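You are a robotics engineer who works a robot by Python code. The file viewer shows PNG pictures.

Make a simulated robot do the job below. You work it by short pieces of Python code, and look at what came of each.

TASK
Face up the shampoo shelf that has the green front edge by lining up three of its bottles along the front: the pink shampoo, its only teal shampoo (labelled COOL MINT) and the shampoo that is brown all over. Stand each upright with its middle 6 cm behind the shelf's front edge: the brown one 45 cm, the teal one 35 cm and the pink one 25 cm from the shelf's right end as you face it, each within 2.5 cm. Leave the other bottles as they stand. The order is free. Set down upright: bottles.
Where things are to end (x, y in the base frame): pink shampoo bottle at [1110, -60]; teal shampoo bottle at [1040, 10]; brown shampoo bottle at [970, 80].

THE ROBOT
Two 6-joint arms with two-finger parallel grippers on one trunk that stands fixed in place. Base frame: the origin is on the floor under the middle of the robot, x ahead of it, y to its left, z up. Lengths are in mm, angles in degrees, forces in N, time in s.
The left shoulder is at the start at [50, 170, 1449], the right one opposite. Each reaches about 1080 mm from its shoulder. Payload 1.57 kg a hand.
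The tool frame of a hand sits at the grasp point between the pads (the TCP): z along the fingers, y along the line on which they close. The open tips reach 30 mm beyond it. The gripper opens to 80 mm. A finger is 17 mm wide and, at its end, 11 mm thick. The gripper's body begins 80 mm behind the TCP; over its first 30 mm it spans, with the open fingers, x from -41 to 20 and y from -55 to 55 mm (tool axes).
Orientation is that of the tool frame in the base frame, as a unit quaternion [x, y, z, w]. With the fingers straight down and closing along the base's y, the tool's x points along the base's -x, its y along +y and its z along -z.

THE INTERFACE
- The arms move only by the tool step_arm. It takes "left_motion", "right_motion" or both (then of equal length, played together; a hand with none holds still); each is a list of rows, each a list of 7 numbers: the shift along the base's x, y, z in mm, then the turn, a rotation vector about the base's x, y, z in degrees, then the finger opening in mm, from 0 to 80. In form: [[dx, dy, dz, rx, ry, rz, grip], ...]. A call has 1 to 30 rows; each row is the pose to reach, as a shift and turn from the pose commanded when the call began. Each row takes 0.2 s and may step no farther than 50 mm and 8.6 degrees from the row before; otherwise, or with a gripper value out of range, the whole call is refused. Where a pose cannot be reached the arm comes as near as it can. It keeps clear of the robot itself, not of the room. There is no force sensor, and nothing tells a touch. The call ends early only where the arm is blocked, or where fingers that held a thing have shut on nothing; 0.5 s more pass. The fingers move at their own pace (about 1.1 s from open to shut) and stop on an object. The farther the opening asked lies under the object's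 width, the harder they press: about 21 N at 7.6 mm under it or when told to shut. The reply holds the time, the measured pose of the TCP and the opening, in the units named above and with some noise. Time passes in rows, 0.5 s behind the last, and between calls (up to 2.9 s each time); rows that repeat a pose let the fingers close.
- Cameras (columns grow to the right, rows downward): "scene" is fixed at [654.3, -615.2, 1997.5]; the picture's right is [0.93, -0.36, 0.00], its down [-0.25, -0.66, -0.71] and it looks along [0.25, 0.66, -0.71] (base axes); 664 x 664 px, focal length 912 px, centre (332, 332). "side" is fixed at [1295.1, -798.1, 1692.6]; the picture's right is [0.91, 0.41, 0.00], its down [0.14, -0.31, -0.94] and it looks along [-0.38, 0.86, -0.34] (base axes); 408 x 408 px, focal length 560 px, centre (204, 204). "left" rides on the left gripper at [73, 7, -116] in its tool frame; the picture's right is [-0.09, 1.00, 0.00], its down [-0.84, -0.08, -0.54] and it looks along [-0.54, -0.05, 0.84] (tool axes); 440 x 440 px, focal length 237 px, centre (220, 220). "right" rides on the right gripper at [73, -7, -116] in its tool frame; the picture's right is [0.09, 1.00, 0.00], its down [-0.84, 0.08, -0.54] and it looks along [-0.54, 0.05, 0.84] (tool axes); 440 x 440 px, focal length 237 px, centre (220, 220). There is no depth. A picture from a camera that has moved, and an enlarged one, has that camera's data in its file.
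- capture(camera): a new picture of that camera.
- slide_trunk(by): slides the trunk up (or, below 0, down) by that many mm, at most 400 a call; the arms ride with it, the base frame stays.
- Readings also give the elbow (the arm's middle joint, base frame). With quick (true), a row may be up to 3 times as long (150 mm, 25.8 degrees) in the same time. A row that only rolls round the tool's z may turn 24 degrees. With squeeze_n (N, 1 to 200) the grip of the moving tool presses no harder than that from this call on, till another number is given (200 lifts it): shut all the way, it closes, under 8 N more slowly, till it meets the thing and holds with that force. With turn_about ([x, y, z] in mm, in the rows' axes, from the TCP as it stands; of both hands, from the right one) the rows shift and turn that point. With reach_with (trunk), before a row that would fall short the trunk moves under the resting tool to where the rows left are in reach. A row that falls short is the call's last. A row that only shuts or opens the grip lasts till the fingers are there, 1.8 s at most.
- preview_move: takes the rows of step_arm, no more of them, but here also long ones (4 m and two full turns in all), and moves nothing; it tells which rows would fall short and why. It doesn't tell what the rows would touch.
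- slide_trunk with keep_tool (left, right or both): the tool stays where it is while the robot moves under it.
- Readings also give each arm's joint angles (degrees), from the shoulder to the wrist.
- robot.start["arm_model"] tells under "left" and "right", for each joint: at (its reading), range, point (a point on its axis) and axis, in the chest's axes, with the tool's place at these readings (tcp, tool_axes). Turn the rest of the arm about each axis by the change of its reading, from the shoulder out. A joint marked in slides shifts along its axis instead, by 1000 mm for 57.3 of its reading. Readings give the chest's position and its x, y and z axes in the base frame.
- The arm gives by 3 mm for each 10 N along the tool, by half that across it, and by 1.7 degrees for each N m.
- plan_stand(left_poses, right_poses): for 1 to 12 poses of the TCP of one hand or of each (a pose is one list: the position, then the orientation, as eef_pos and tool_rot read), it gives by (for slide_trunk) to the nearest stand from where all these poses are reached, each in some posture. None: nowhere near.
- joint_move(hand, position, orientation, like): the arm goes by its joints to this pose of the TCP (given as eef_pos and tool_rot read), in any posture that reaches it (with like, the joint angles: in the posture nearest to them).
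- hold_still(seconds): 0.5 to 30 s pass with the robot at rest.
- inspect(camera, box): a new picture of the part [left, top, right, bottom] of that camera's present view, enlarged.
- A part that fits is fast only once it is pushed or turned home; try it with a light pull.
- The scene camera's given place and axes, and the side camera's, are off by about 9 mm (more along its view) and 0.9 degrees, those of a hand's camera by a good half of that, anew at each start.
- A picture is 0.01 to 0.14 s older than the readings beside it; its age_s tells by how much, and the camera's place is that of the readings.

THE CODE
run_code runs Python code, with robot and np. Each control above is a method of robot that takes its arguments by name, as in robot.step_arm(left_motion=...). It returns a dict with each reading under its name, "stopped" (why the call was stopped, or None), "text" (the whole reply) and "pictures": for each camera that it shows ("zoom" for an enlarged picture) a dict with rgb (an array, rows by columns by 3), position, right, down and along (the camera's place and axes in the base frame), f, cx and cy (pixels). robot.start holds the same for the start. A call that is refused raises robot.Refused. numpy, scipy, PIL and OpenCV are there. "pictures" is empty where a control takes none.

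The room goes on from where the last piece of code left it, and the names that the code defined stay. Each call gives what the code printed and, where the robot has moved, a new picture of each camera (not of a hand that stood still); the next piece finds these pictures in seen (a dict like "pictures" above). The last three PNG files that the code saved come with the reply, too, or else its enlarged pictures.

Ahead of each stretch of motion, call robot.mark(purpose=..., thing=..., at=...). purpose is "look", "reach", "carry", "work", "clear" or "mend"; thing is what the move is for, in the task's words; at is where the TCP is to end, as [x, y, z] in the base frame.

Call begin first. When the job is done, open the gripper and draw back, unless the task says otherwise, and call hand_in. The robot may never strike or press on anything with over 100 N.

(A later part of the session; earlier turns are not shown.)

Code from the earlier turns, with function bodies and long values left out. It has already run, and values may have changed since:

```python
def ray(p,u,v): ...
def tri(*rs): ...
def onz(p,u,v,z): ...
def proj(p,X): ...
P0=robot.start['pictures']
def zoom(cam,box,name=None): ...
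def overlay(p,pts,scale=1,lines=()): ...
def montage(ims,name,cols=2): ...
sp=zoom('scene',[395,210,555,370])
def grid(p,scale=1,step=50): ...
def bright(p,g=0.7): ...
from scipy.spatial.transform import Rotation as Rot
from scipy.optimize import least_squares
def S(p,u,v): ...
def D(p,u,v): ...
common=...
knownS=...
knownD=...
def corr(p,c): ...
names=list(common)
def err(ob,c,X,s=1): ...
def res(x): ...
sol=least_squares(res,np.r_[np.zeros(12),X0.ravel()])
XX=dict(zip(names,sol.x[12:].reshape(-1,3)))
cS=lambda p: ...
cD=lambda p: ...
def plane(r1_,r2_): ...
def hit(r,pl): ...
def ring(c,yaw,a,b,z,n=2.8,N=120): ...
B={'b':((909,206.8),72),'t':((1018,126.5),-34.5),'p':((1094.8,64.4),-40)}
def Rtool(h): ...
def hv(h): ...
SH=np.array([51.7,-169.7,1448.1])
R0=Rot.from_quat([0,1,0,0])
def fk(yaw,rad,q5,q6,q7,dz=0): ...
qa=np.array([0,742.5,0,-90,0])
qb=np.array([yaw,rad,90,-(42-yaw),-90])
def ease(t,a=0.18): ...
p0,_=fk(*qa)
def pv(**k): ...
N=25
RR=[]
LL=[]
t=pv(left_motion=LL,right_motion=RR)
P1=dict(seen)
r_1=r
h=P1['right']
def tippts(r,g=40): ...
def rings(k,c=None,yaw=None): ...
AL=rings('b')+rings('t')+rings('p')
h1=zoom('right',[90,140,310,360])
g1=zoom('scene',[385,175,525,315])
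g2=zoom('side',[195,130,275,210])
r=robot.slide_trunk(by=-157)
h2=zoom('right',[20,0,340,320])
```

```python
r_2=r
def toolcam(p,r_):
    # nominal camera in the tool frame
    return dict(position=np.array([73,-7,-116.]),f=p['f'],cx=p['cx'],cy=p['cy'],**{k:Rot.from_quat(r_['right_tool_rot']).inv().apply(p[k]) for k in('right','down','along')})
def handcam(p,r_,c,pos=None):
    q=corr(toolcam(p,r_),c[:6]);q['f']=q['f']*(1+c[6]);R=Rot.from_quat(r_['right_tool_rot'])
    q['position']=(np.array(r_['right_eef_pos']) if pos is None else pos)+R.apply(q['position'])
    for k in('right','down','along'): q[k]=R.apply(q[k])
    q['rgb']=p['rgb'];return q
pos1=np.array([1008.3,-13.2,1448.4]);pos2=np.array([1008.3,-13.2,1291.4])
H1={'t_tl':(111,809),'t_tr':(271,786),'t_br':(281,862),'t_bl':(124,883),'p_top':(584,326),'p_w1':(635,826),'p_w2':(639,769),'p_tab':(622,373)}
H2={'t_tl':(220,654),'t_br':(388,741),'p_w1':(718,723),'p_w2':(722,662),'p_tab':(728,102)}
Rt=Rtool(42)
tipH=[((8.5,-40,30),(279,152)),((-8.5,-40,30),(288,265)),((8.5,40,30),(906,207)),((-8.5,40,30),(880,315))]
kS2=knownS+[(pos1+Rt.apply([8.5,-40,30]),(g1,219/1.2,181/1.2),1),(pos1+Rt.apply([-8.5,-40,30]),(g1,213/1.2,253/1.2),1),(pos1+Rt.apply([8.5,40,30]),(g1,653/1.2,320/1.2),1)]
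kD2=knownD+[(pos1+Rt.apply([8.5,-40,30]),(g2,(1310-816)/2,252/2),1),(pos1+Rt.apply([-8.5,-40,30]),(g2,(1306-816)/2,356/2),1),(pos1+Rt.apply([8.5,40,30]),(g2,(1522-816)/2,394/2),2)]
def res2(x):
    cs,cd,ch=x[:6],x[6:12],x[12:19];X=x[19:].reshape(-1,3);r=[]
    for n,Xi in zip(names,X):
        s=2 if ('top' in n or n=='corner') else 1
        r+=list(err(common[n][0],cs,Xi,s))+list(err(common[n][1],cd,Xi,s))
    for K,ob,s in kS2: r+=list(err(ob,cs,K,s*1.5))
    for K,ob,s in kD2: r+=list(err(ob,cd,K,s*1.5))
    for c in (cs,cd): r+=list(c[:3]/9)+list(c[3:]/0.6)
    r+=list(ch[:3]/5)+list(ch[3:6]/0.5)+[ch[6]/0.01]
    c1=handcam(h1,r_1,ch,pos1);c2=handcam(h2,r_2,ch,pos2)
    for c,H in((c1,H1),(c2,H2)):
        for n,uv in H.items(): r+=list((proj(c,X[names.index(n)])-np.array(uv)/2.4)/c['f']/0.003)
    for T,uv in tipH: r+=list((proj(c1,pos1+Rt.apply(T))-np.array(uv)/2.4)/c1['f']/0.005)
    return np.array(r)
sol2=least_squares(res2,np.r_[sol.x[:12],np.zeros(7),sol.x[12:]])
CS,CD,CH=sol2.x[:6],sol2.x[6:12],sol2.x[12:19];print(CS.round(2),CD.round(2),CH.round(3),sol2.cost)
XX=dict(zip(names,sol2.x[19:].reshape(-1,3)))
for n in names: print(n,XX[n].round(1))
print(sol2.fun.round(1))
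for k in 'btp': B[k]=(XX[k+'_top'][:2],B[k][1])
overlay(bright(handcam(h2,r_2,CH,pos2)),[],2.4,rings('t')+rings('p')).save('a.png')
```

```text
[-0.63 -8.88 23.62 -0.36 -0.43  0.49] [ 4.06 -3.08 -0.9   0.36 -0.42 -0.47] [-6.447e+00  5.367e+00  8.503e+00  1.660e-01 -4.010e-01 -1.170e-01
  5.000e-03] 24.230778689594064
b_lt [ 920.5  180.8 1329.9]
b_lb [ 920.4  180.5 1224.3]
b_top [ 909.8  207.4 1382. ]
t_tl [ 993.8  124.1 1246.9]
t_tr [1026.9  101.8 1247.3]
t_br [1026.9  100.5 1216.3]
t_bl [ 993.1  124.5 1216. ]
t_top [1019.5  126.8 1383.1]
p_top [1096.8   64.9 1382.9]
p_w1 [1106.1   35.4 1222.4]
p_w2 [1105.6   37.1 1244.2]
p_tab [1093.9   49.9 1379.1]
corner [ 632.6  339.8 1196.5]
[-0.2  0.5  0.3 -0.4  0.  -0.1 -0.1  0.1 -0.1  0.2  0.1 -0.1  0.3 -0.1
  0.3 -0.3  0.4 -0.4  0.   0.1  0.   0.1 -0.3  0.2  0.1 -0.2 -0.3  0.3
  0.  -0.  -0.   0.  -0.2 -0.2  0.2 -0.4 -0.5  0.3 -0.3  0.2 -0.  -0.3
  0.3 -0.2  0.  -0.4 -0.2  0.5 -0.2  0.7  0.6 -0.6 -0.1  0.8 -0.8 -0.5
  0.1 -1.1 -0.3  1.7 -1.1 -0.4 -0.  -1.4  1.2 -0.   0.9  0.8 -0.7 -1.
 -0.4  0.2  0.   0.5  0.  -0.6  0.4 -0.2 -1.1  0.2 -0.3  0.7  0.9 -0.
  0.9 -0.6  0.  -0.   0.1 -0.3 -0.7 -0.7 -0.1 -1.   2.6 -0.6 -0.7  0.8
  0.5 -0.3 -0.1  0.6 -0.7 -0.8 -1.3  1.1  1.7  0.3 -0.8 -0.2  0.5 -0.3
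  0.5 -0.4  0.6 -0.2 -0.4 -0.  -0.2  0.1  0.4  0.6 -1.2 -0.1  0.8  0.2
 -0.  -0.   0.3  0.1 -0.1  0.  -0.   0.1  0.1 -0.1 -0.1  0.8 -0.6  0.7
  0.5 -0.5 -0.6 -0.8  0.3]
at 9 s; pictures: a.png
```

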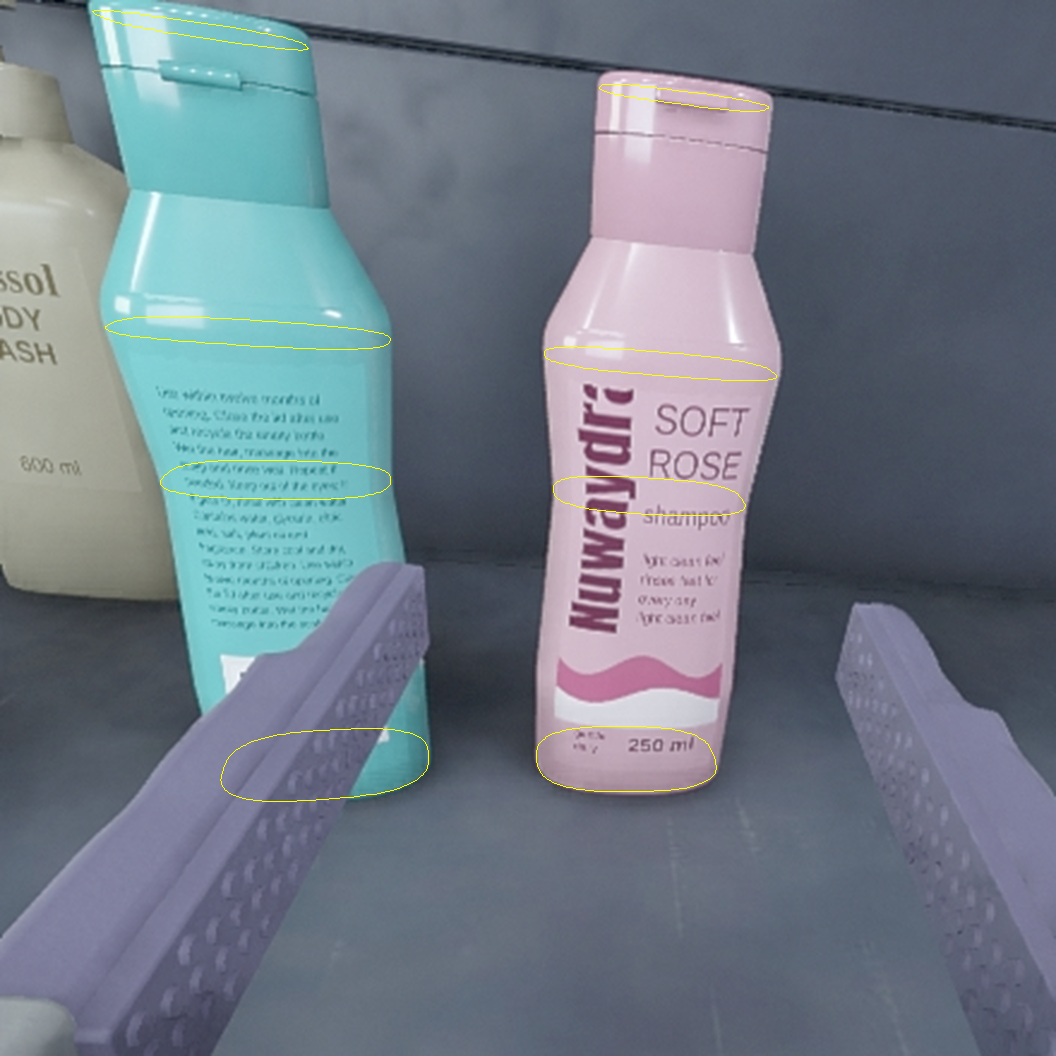

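```python
Z=1291.3
cur=[np.array([1008.5,-13.2,Z]),Rtool(42)]
def mk(path):
    return [[*map(float,p-cur[0]),*map(float,np.degrees((R*cur[1].inv()).as_rotvec())),float(g)] for p,R,g in path]
def go(path,**k):
    rows=mk(path);t=pv(right_motion=rows)
    assert 'every row' in t,t
    r=robot.step_arm(right_motion=rows,**k)
    cur[0],cur[1]=path[-1][0].copy(),path[-1][1]
    print(r['stopped'],{a:r[a] for a in('clock','right_eef_pos','right_tool_rot','right_gripper_width','right_joint angles','chest position')},'cmd',cur[0].round(1))
    return r
def pose(xy,h,tilt=0):
    # level pose at xy; tilt raises the tool about the wrist centre
    p=np.array([xy[0],xy[1],Z]);R=Rtool(h)*Rot.from_euler('y',tilt,degrees=True)
    return p-220*hv(h)+R.apply([0,0,220]),R
gp=np.array([1096.5,64.9,Z])-5*hv(42)
tp=np.array([1112,-57,Z])-5*hv(37)
print(pv(right_motion=mk([(*pose(gp,42),80),(*pose(gp,42,4),80),(*pose(tp,37,4),80),(*pose(tp,37),80)])))
a=cur[0].copy()
path=[(*pose(a+(gp-a)*ease(i/7,0.35),42),80) for i in range(1,8)]+[(*pose(gp,42),0)]
robot.mark(purpose='reach',thing='pink shampoo bottle',at=gp.round().tolist())
r=go(path)
```

```text
right hand would fall short: row 1, 2, 3, 4 (row 1: joint 2, 3 at its end (1 is at the shoulder); short by 13.0 mm and 0.0 degrees; no clear posture reaches the last pose from here; with reach_with the robot looks for a place from which the rows are in reach)
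Traceback (most recent call last):
  File "code13", line 23, in <module>
    r=go(path)
  File "code13", line 8, in go
    assert 'every row' in t,t
           ^^^^^^^^^^^^^^^^
AssertionError: right hand would fall short: row 6, 7, 8 (row 6: joint 2, 3 at its end (1 is at the shoulder); short by 5.0 mm and 0.0 degrees; no clear posture reaches the last pose from here; with reach_with the robot looks for a place from which the rows are in reach)
at 9 s; pictures: scene, side
```

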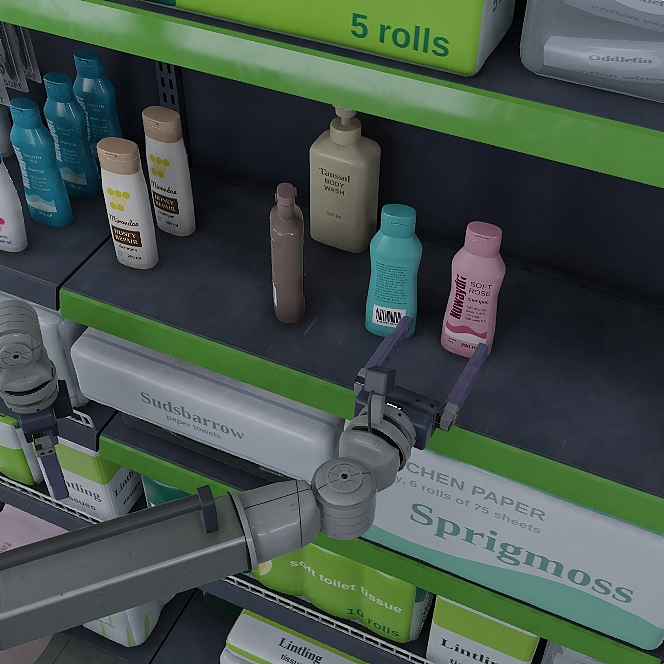

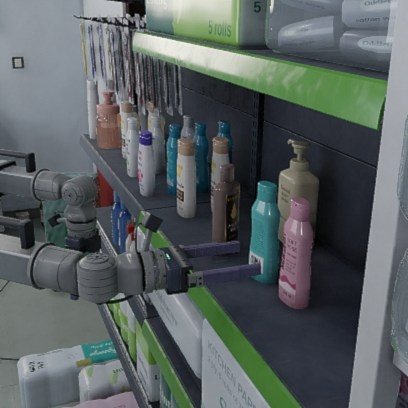

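```python
def radial(p,h): return np.hypot(*(p-220*hv(h)-SH)[:2])
for hh,s in [(39,9),(38,9),(37,9),(37,10),(36,10),(35,10)]:
    gp=np.array([1096.5,64.9,Z])-s*hv(hh);tp=np.array([1112,-57,Z])-s*hv(hh-5)
    print(hh,s,radial(gp,hh).round(1),pv(right_motion=mk([(*pose(gp,hh),80)]))[:130])
    print('   place',radial(tp,hh-5).round(1),pv(right_motion=mk([(*pose(tp,hh-5,4),80),(*pose(tp,hh-5),80)]))[:130])
print(pose(gp,37,4)[0]-gp)
```

```text
39 9 871.5 every row is in reach
   place 870.6 every row is in reach
38 9 869.4 every row is in reach
   place 868.3 every row is in reach
37 9 867.3 every row is in reach
   place 866.1 every row is in reach
37 10 866.5 every row is in reach
   place 865.3 every row is in reach
36 10 864.5 every row is in reach
   place 863.2 every row is in reach
35 10 862.5 every row is in reach
   place 861.1 every row is in reach
[-0.42799591 -0.32251805 15.34642422]
at 9 s; pictures: scene, side
```

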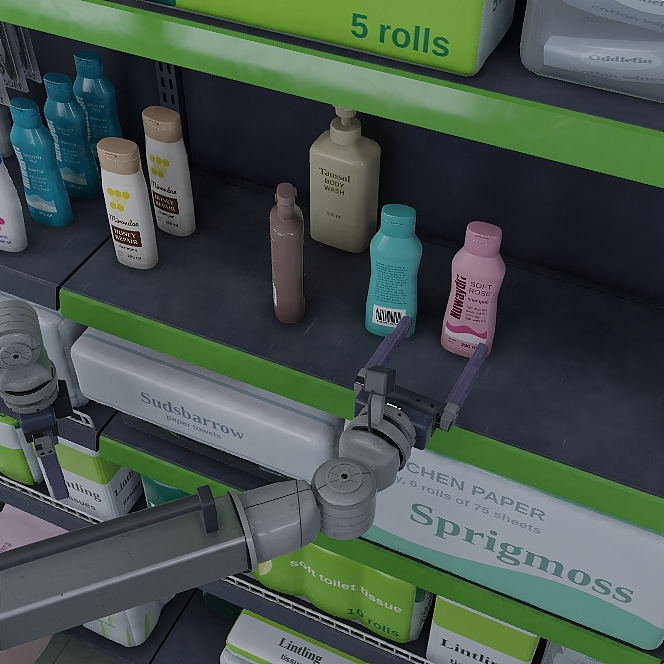

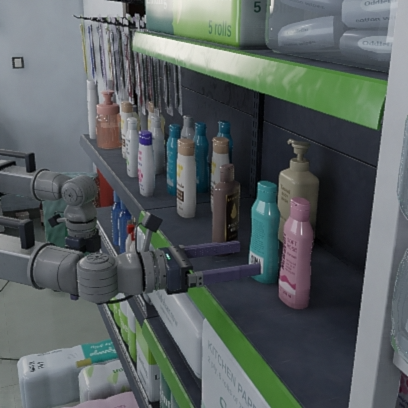

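```python
cp=np.array([1096.5,64.9,Z]);gp=cp-9*hv(37)
path=[]
for i in range(1,8):
    hh=42-5*ease(i/5,0.35);s=117.6+(9-117.6)*ease(i/7,0.35)
    path.append((*pose(cp-s*hv(hh),hh),80))
path.append((*pose(gp,37),0))
robot.mark(purpose='reach',thing='pink shampoo bottle',at=gp.round().tolist())
r=go(path)
k1=zoom('scene',[360,190,560,390]);k2=zoom('side',[220,180,360,320])
montage([overlay(bright(cS(k1)),[],1.2,rings('p')),overlay(bright(cD(k2)),[],2,rings('p'))],'a.png')
```

```text
None {'clock': 11.4, 'right_eef_pos': [1087.4, 59.8, 1292.4], 'right_tool_rot': [0.67, 0.223, 0.672, -0.224], 'right_gripper_width': 56.0, 'right_joint angles': [-6.4, 0.0, 13.1, 13.6, 90.3, -30.4, 89.8], 'chest position': [-0.0, 0.6, 1291.7]} cmd [1089.3   59.5 1291.3]
at 11 s; pictures: scene, right, side, a.png
```

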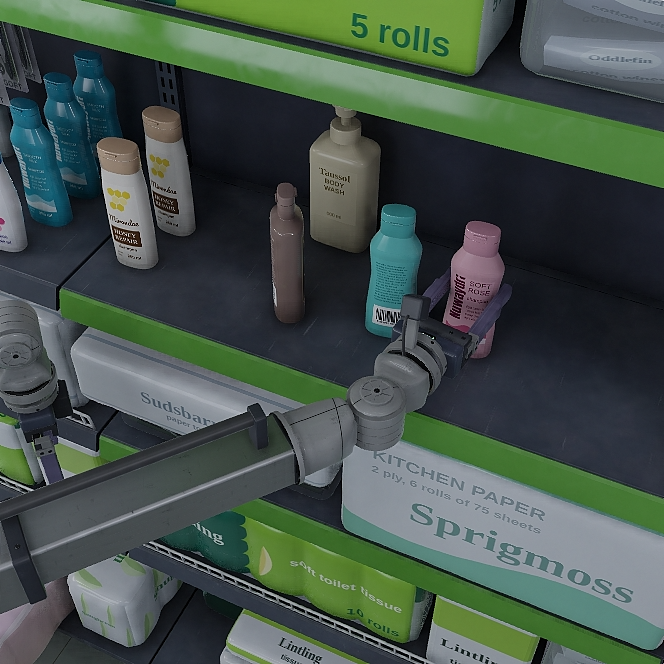

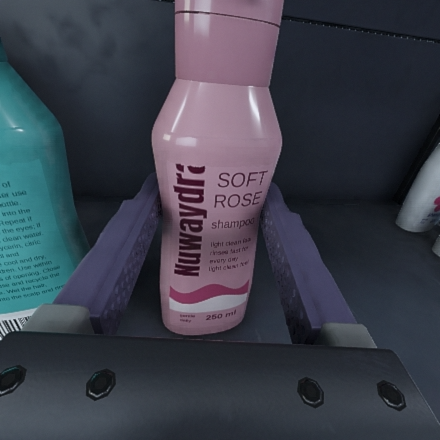

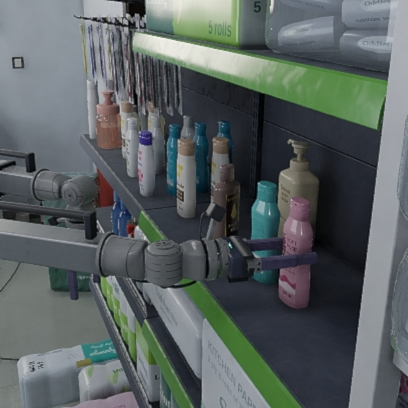

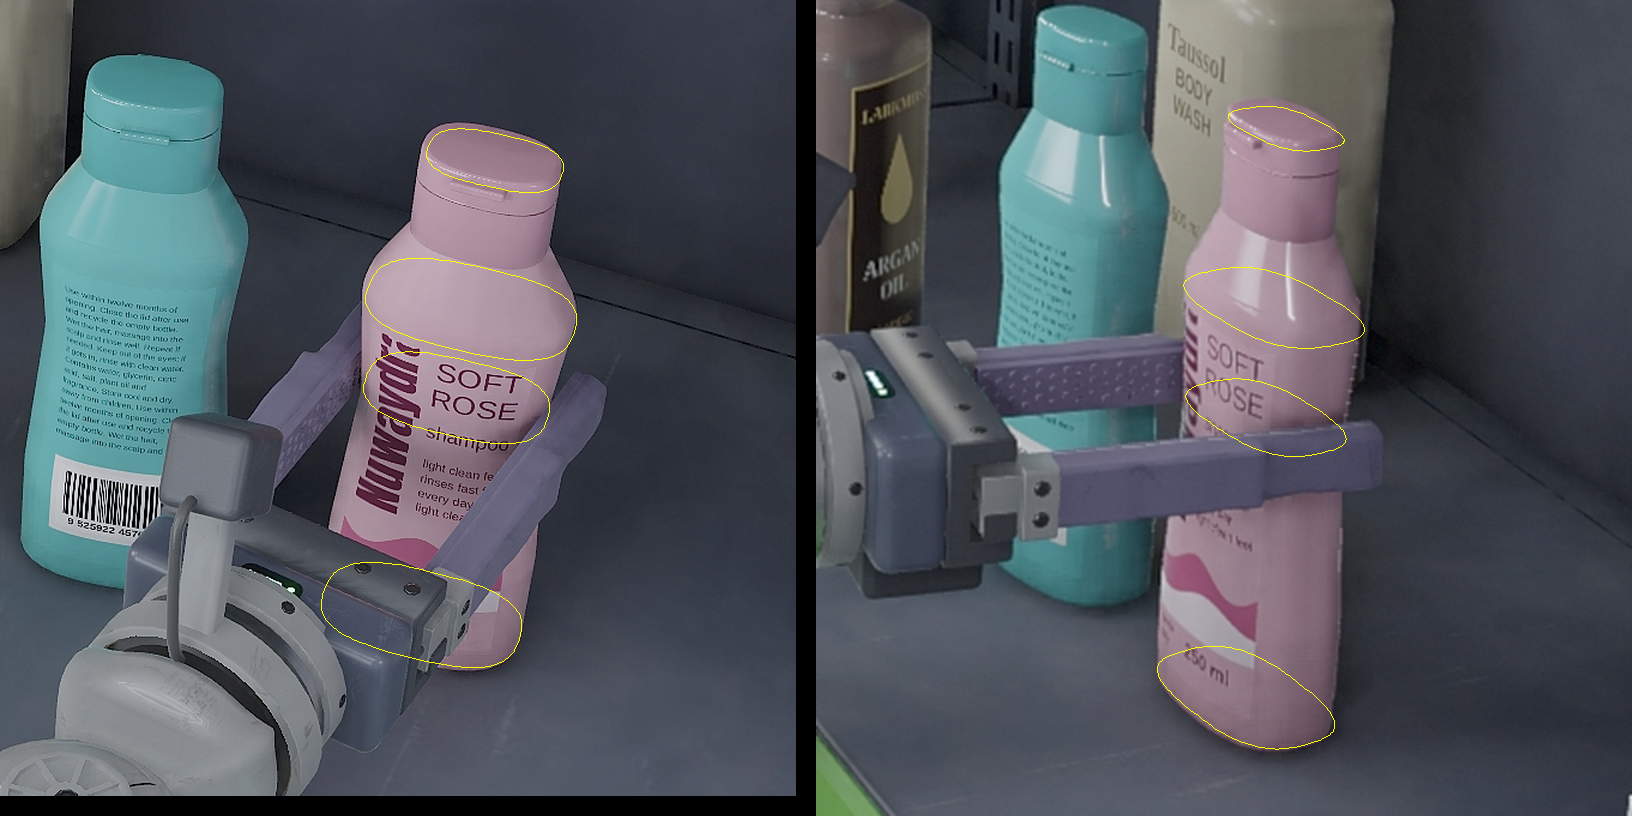

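```python
def carry(a,ha,b,hb,n=9,tilt=4):
    ts=[0.45,0.9]+[1]*(n-2)+[0.8,0.4,0.12,0]
    path=[]
    for i,t in enumerate(ts):
        e=ease(i/n,0.3)
        path.append((*pose(a+(b-a)*e,ha+(hb-ha)*e,tilt*t),0))
    return path
tp=np.array([1112,-57,Z])-9*hv(32)
robot.mark(purpose='carry',thing='pink shampoo bottle',at=tp.round().tolist())
r=go(carry(gp,37,tp,32))
k1=zoom('scene',[420,250,640,470]);k2=zoom('side',[240,200,400,360])
L=rings('p',(1112,-57),-45)
montage([overlay(bright(cS(k1)),[],1.2,L),overlay(bright(cD(k2)),[],2,L)],'a.png')
```

```text
None {'clock': 14.9, 'right_eef_pos': [1098.5, -59.0, 1296.8], 'right_tool_rot': [0.676, 0.189, 0.682, -0.205], 'right_gripper_width': 55.3, 'right_joint angles': [0.5, 0.0, 13.1, 13.5, 91.4, -32.9, 90.0], 'chest position': [-2.8, 1.6, 1291.3]} cmd [1104.4  -61.8 1291.3]
at 15 s; pictures: scene, right, side, a.png
```

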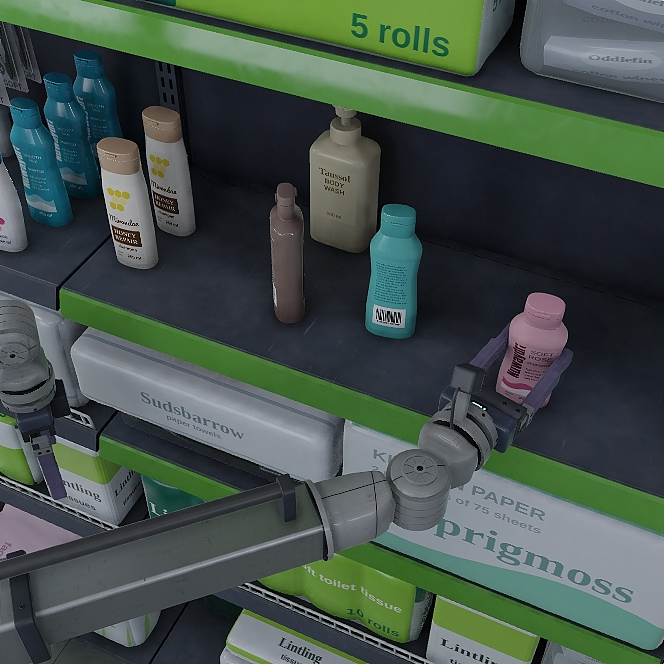

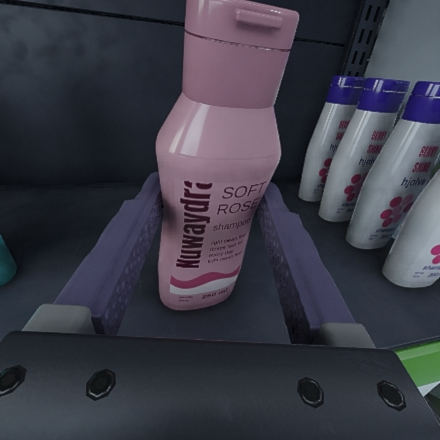

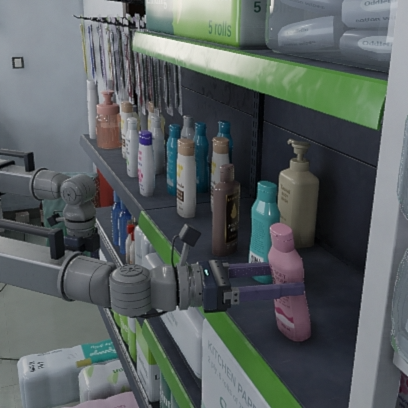

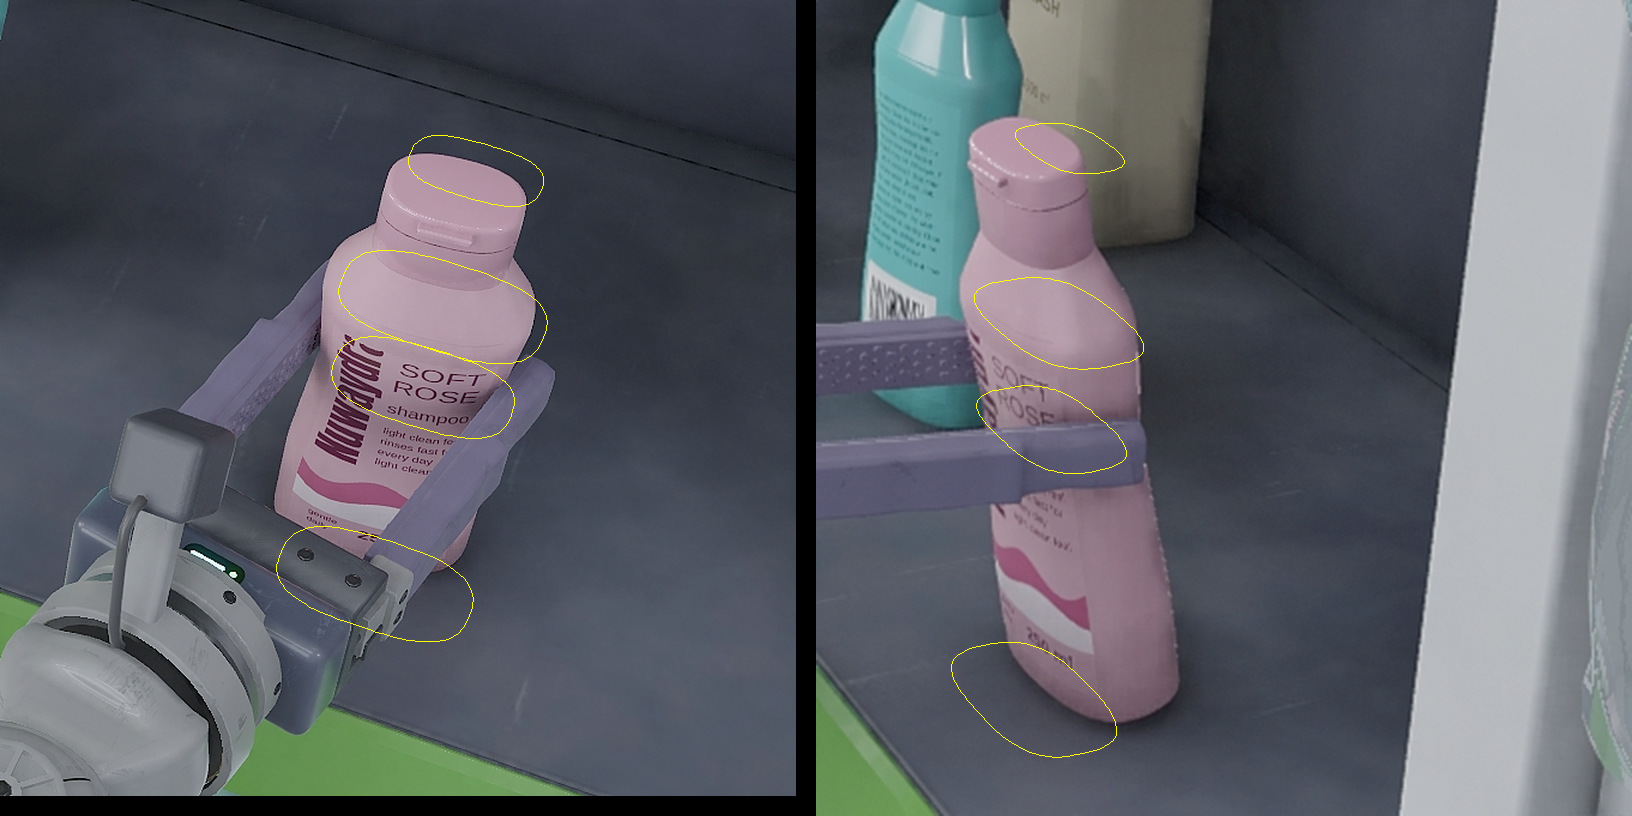

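```python
c=robot.capture(camera='right');print(c['text']);print(r['text'])
k1=zoom('scene',[460,275,610,425]);k2=zoom('side',[225,215,360,350]);k3=c['pictures']['right']
montage([grid(bright(k1),1.2),grid(bright(k2),2)],'a.png')
grid(bright(k3),2.4).save('b.png')
```

```text
taken
clock: 14.9
left_eef_pos: [569.2, 171.5, 1072.8]
left_tool_rot: [0.0, 1.0, 0.0, 0.001]
left_gripper_width: 80.0
left_joint angles: [0.1, 0.0, 2.1, 4.8, 0.0, -90.1, -0.1]
left_elbow: [469.8, 170.7, 1294.5]
right_eef_pos: [1098.5, -59.0, 1296.8]
right_tool_rot: [0.676, 0.189, 0.682, -0.205]
right_gripper_width: 55.3
right_joint angles: [0.5, 0.0, 13.1, 13.5, 91.4, -32.9, 90.0]
right_elbow: [816.9, -174.2, 1294.2]
right joints allow a turn about the tool's z of: [80.0, -260.0]
trunk travel left (down, up): [-797.0, 173.0]
chest position: [-2.8, 1.6, 1291.3]
chest axes: [[1.0, 0.0, 0.0018], [0.0, 1.0, -0.0005], [-0.0018, 0.0005, 1.0]]
at 15 s; pictures: a.png, b.png
```

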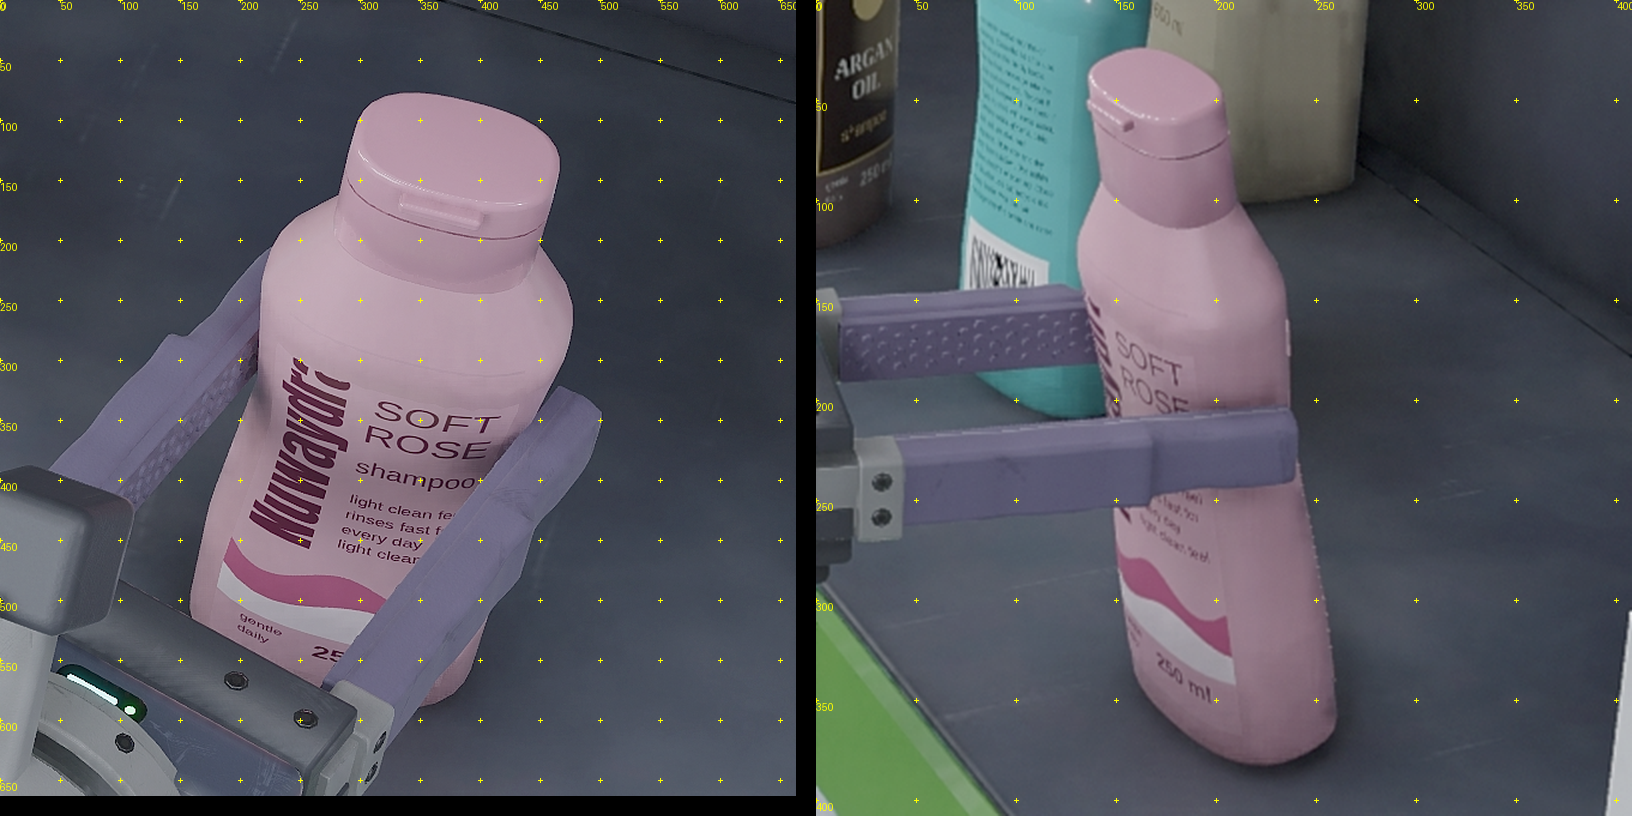

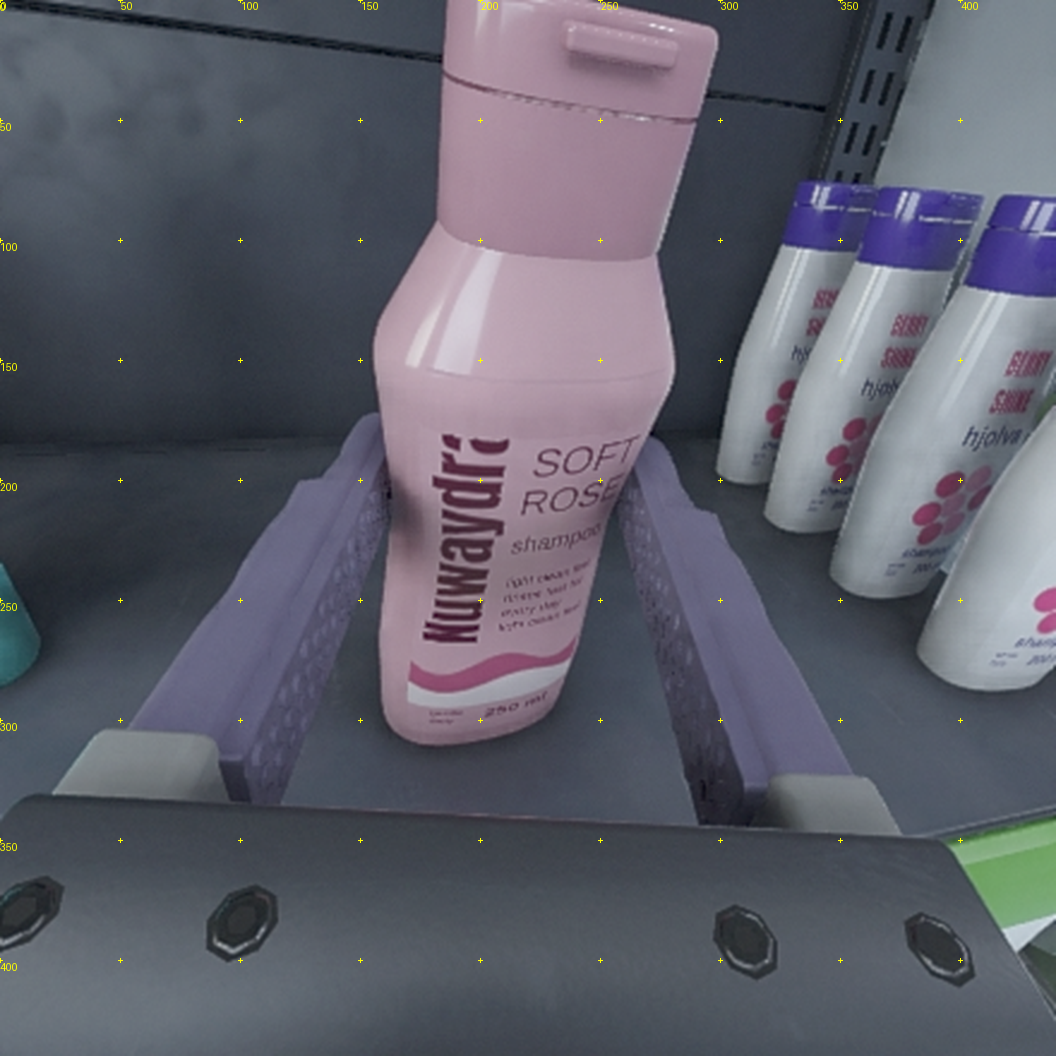

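```python
r_3=r
hc=handcam(k3,r_3,CH)
now={'p_top':(S(k1,459,147),D(k2,1155,85),None),'p_tab':(S(k1,482,222),D(k2,1131,125),(678,56)),'p_w1':(None,D(k2,1233,686),(566,679)),'p_w2':(None,D(k2,1227,616),(579,636))}
A=[];Bn=[]
for n,(a,b,hh) in now.items():
    rs=[]
    if a: rs.append(ray(cS(a[0]),*a[1:]))
    if b: rs.append(ray(cD(b[0]),*b[1:]))
    if hh: rs.append(ray(hc,hh[0]/2.4,hh[1]/2.4))
    X,e=tri(*rs);print(n,X.round(1),e);A.append(XX[n]);Bn.append(X)
# left wave corners
c2=handcam(h2,r_2,CH,pos2)
for n,a0,h0,a1,h1_ in [('p_w3',(259,546),(558,655),(232,537),(410,660)),('p_w4',(247,608),(554,716),(216,593),(407,700))]:
    X0_,e0=tri(ray(cS(sp),a0[0]/1.2,a0[1]/1.2),ray(c2,h0[0]/2.4,h0[1]/2.4));XX[n]=X0_
    X1_,e1_=tri(ray(cS(k1),a1[0]/1.2,a1[1]/1.2),ray(hc,h1_[0]/2.4,h1_[1]/2.4))
    print(n,X0_.round(1),e0,X1_.round(1),e1_)
pts={'p_top':now['p_top'],'p_tab':now['p_tab'],'p_w1':now['p_w1'],'p_w2':now['p_w2'],'p_w3':(S(k1,232,537),None,(410,660)),'p_w4':(S(k1,216,593),None,(407,700))}
C0=np.array([1096.8,64.9,Z])
def fitpose(pts,hc,x0):
    def f(x):
        R=Rot.from_rotvec(np.radians(x[3:]));o=[]
        for n,(a,b,hh) in pts.items():
            X=x[:3]+R.apply(XX[n]-C0)
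            if a:o+=list(err(a,CS,X))
            if b:o+=list(err(b,CD,X))
            if hh:o+=list((proj(hc,X)-np.array(hh)/2.4)/hc['f']/0.01)
        return np.array(o)
    s=least_squares(f,x0);return s.x,s.cost
x,cst=fitpose(pts,hc,[1110,-57,1291,0,0,0]);Rb=Rot.from_rotvec(np.radians(x[3:]));ax=Rb.apply([0,0,1])
print(x.round(1),cst,'axis',ax.round(3),'lean',np.degrees(np.arccos(ax[2])),'toward',np.degrees(np.arctan2(ax[1],ax[0])))
base=x[:3]+Rb.apply(ring(C0,-40,30,18,1194.5)-C0);print('lowest',base[base[:,2].argmin()],'base centre',base.mean(0))
Rn=Rot.from_quat(r_3['right_tool_rot']);print(Rn.as_matrix().round(3),'grip centre in tool',Rn.inv().apply(x[:3]-r_3['right_eef_pos']))
print('rot in tool',np.degrees((Rn.inv()*Rb*Rtool(37)).as_rotvec()))
L=[x[:3]+Rb.apply(l-C0) for l in rings('p')]
montage([overlay(bright(cS(k1)),tippts(r_3,28),1.2,L),overlay(bright(cD(k2)),tippts(r_3,28),2,L)],'a.png')
```

```text
p_top [1101.5  -64.3 1381.3] [0.5, 0.5]
p_tab [1099.8  -79.4 1375.9] [0.5, 0.2, 0.5]
p_w1 [1130.7  -65.4 1221.4] [0.6, 0.6]
p_w2 [1128.8  -68.3 1243.1] [0.3, 0.3]
p_w3 [1067.9   70.2 1245.1] [0.1, 0.1] [1088.6  -37.  1246.2] [0.1, 0.1]
p_w4 [1067.1   70.5 1223.6] [0.1, 0.1] [1091.8  -31.7 1222.3] [0.8, 0.8]
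[1112.4  -48.9 1292.7   10.    -7.2    2.7] 6.4891858872933375 axis [-0.12  -0.175  0.977] lean 12.26405333584589 toward -124.30009913231918
lowest [1119.75523435  -50.56912763 1194.19612628] base centre [1124.18086846  -32.0370955  1198.06615893]
[[-0.002  0.535  0.845]
 [-0.024 -0.844  0.535]
 [ 1.    -0.019  0.014]] grip centre in tool [-4.40859964 -1.0339365  17.09644715]
rot in tool [ 7.41185175 10.65761497  3.07684671]
at 15 s; pictures: a.png
```

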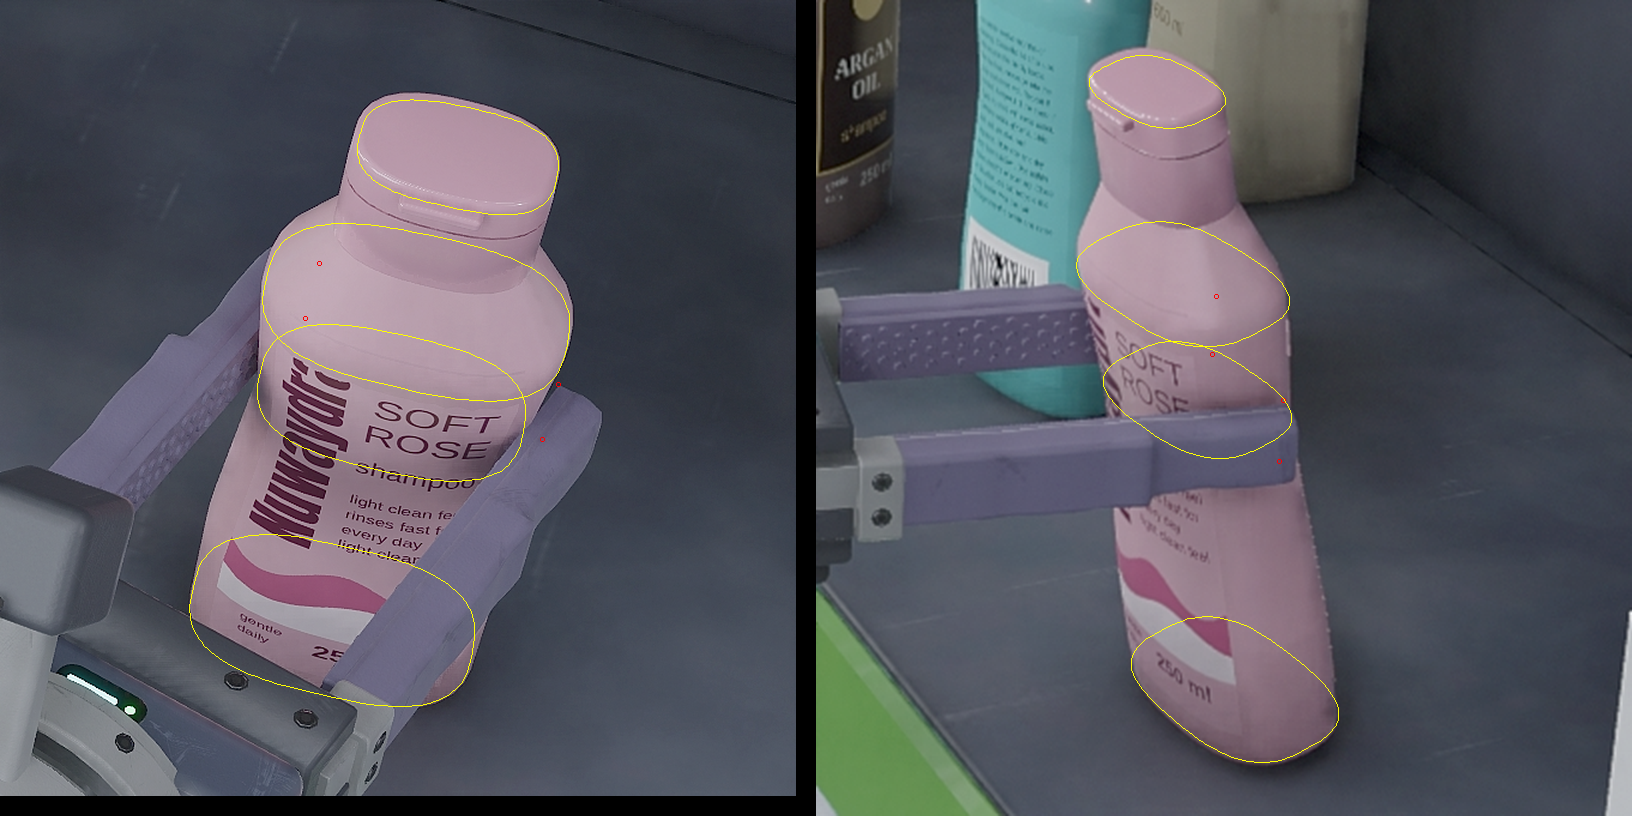

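```python
a=tp.copy();b=np.array([1110,-41,Z])
path=[(*pose(a+(b-a)*ease(i/5,0.3),32-0.5*i/5,0.5*i/5),0) for i in range(1,6)]
robot.mark(purpose='mend',thing='pink shampoo bottle',at=b.round().tolist())
r=go(path);print(r['chest axes'])
k1=zoom('scene',[460,260,610,410]);k2=zoom('side',[235,210,370,345]);k3=robot.capture(camera='right')['pictures']['right']
L=rings('p',(1124.4,-31.7),-37)
montage([overlay(bright(cS(k1)),tippts(r,28),1.2,L),overlay(bright(cD(k2)),tippts(r,28),2,L)],'a.png')
grid(bright(k3),2.4).save('b.png')
```

```text
None {'clock': 16.3, 'right_eef_pos': [1110.4, -41.4, 1293.5], 'right_tool_rot': [0.676, 0.194, 0.685, -0.192], 'right_gripper_width': 54.4, 'right_joint angles': [-0.9, 0.0, 13.4, 13.6, 91.3, -30.8, 88.5], 'chest position': [-0.7, -0.6, 1291.9]} cmd [1110.   -41.  1293.2]
[[1.0, -0.0001, -0.0003], [0.0001, 1.0, 0.0], [0.0003, 0.0, 1.0]]
at 16 s; pictures: scene, right, side, a.png, b.png
```

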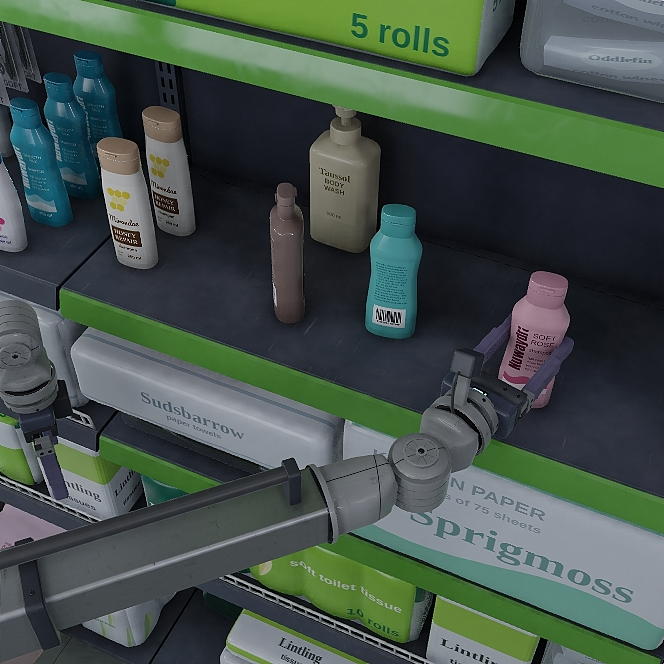

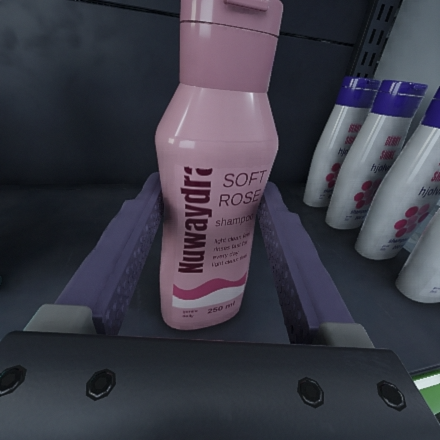

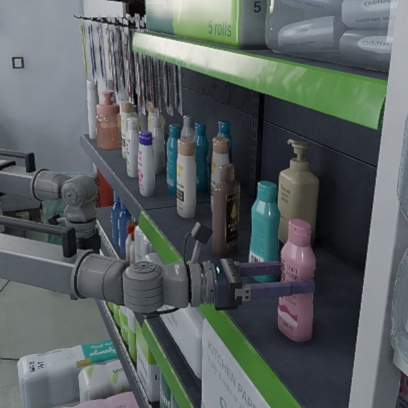

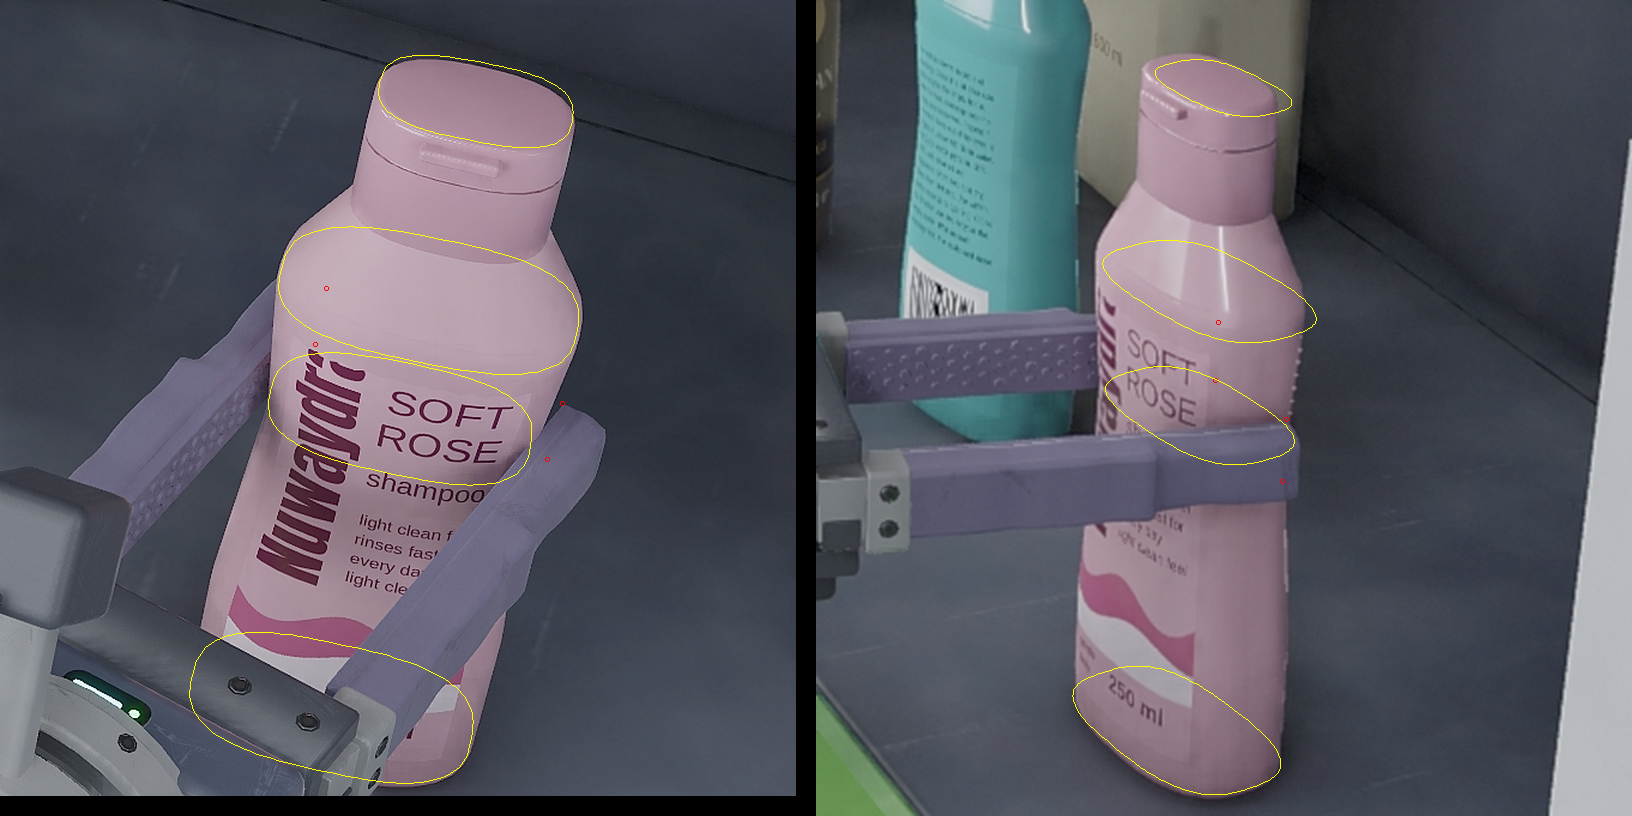

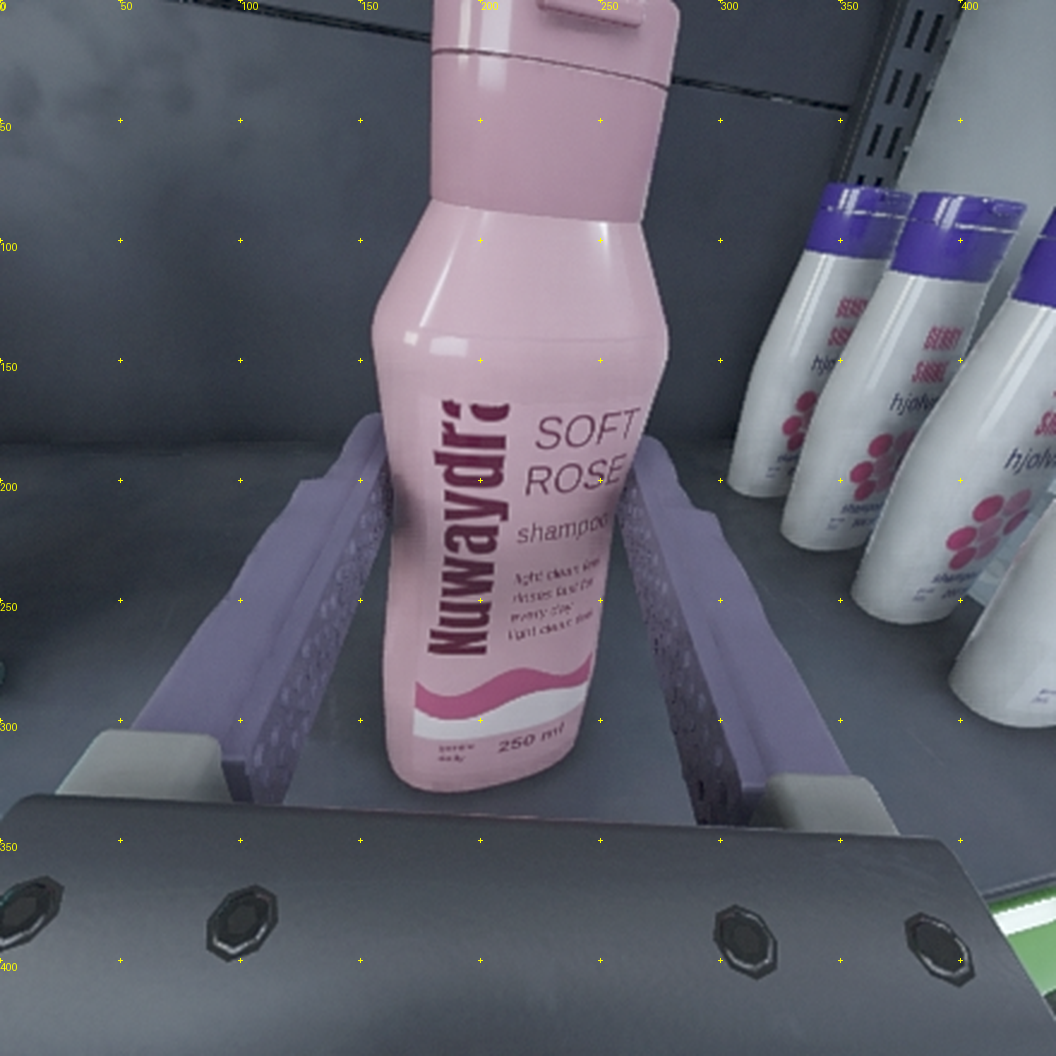

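```python
def trunk(by):
    global Z
    r=robot.slide_trunk(by=by);Z+=by;cur[0]=cur[0]+[0,0,by]
    print(r['stopped'],{a:r[a] for a in('clock','right_eef_pos','right_tool_rot','right_gripper_width','right_joint angles','chest position')},r['chest axes'][0],'cmd',cur[0].round(1))
    return r
def show(k,c,yaw,dz=0,name='a.png',extra=()):
    L=[l+[0,0,dz] for l in rings(k,c,yaw)];X=[c[0],c[1],1290+dz]
    u,v=proj(cS(P0['scene']),X).round().astype(int).tolist();k1=zoom('scene',[u-85,v-85,u+85,v+85])
    u,v=proj(cD(P0['side']),X).round().astype(int).tolist();k2=zoom('side',[u-72,v-72,u+72,v+72])
    montage([overlay(bright(cS(k1)),extra,1.2,L),overlay(bright(cD(k2)),extra,2,L)],name)
    return k1,k2
robot.mark(purpose='carry',thing='pink shampoo bottle',at=[1098,-64,1293])
r=trunk(20)
k1,k2=show('p',(1124.4,-31.7),-37,20)
```

```text
None {'clock': 17.2, 'right_eef_pos': [1111.0, -41.1, 1312.6], 'right_tool_rot': [0.676, 0.192, 0.685, -0.194], 'right_gripper_width': 54.4, 'right_joint angles': [-0.9, 0.0, 13.4, 13.6, 91.4, -30.8, 88.7], 'chest position': [1.7, -0.1, 1311.4]} [1.0, 0.0, -0.0013] cmd [1110.   -41.  1313.2]
at 17 s; pictures: scene, right, left, side, a.png
```

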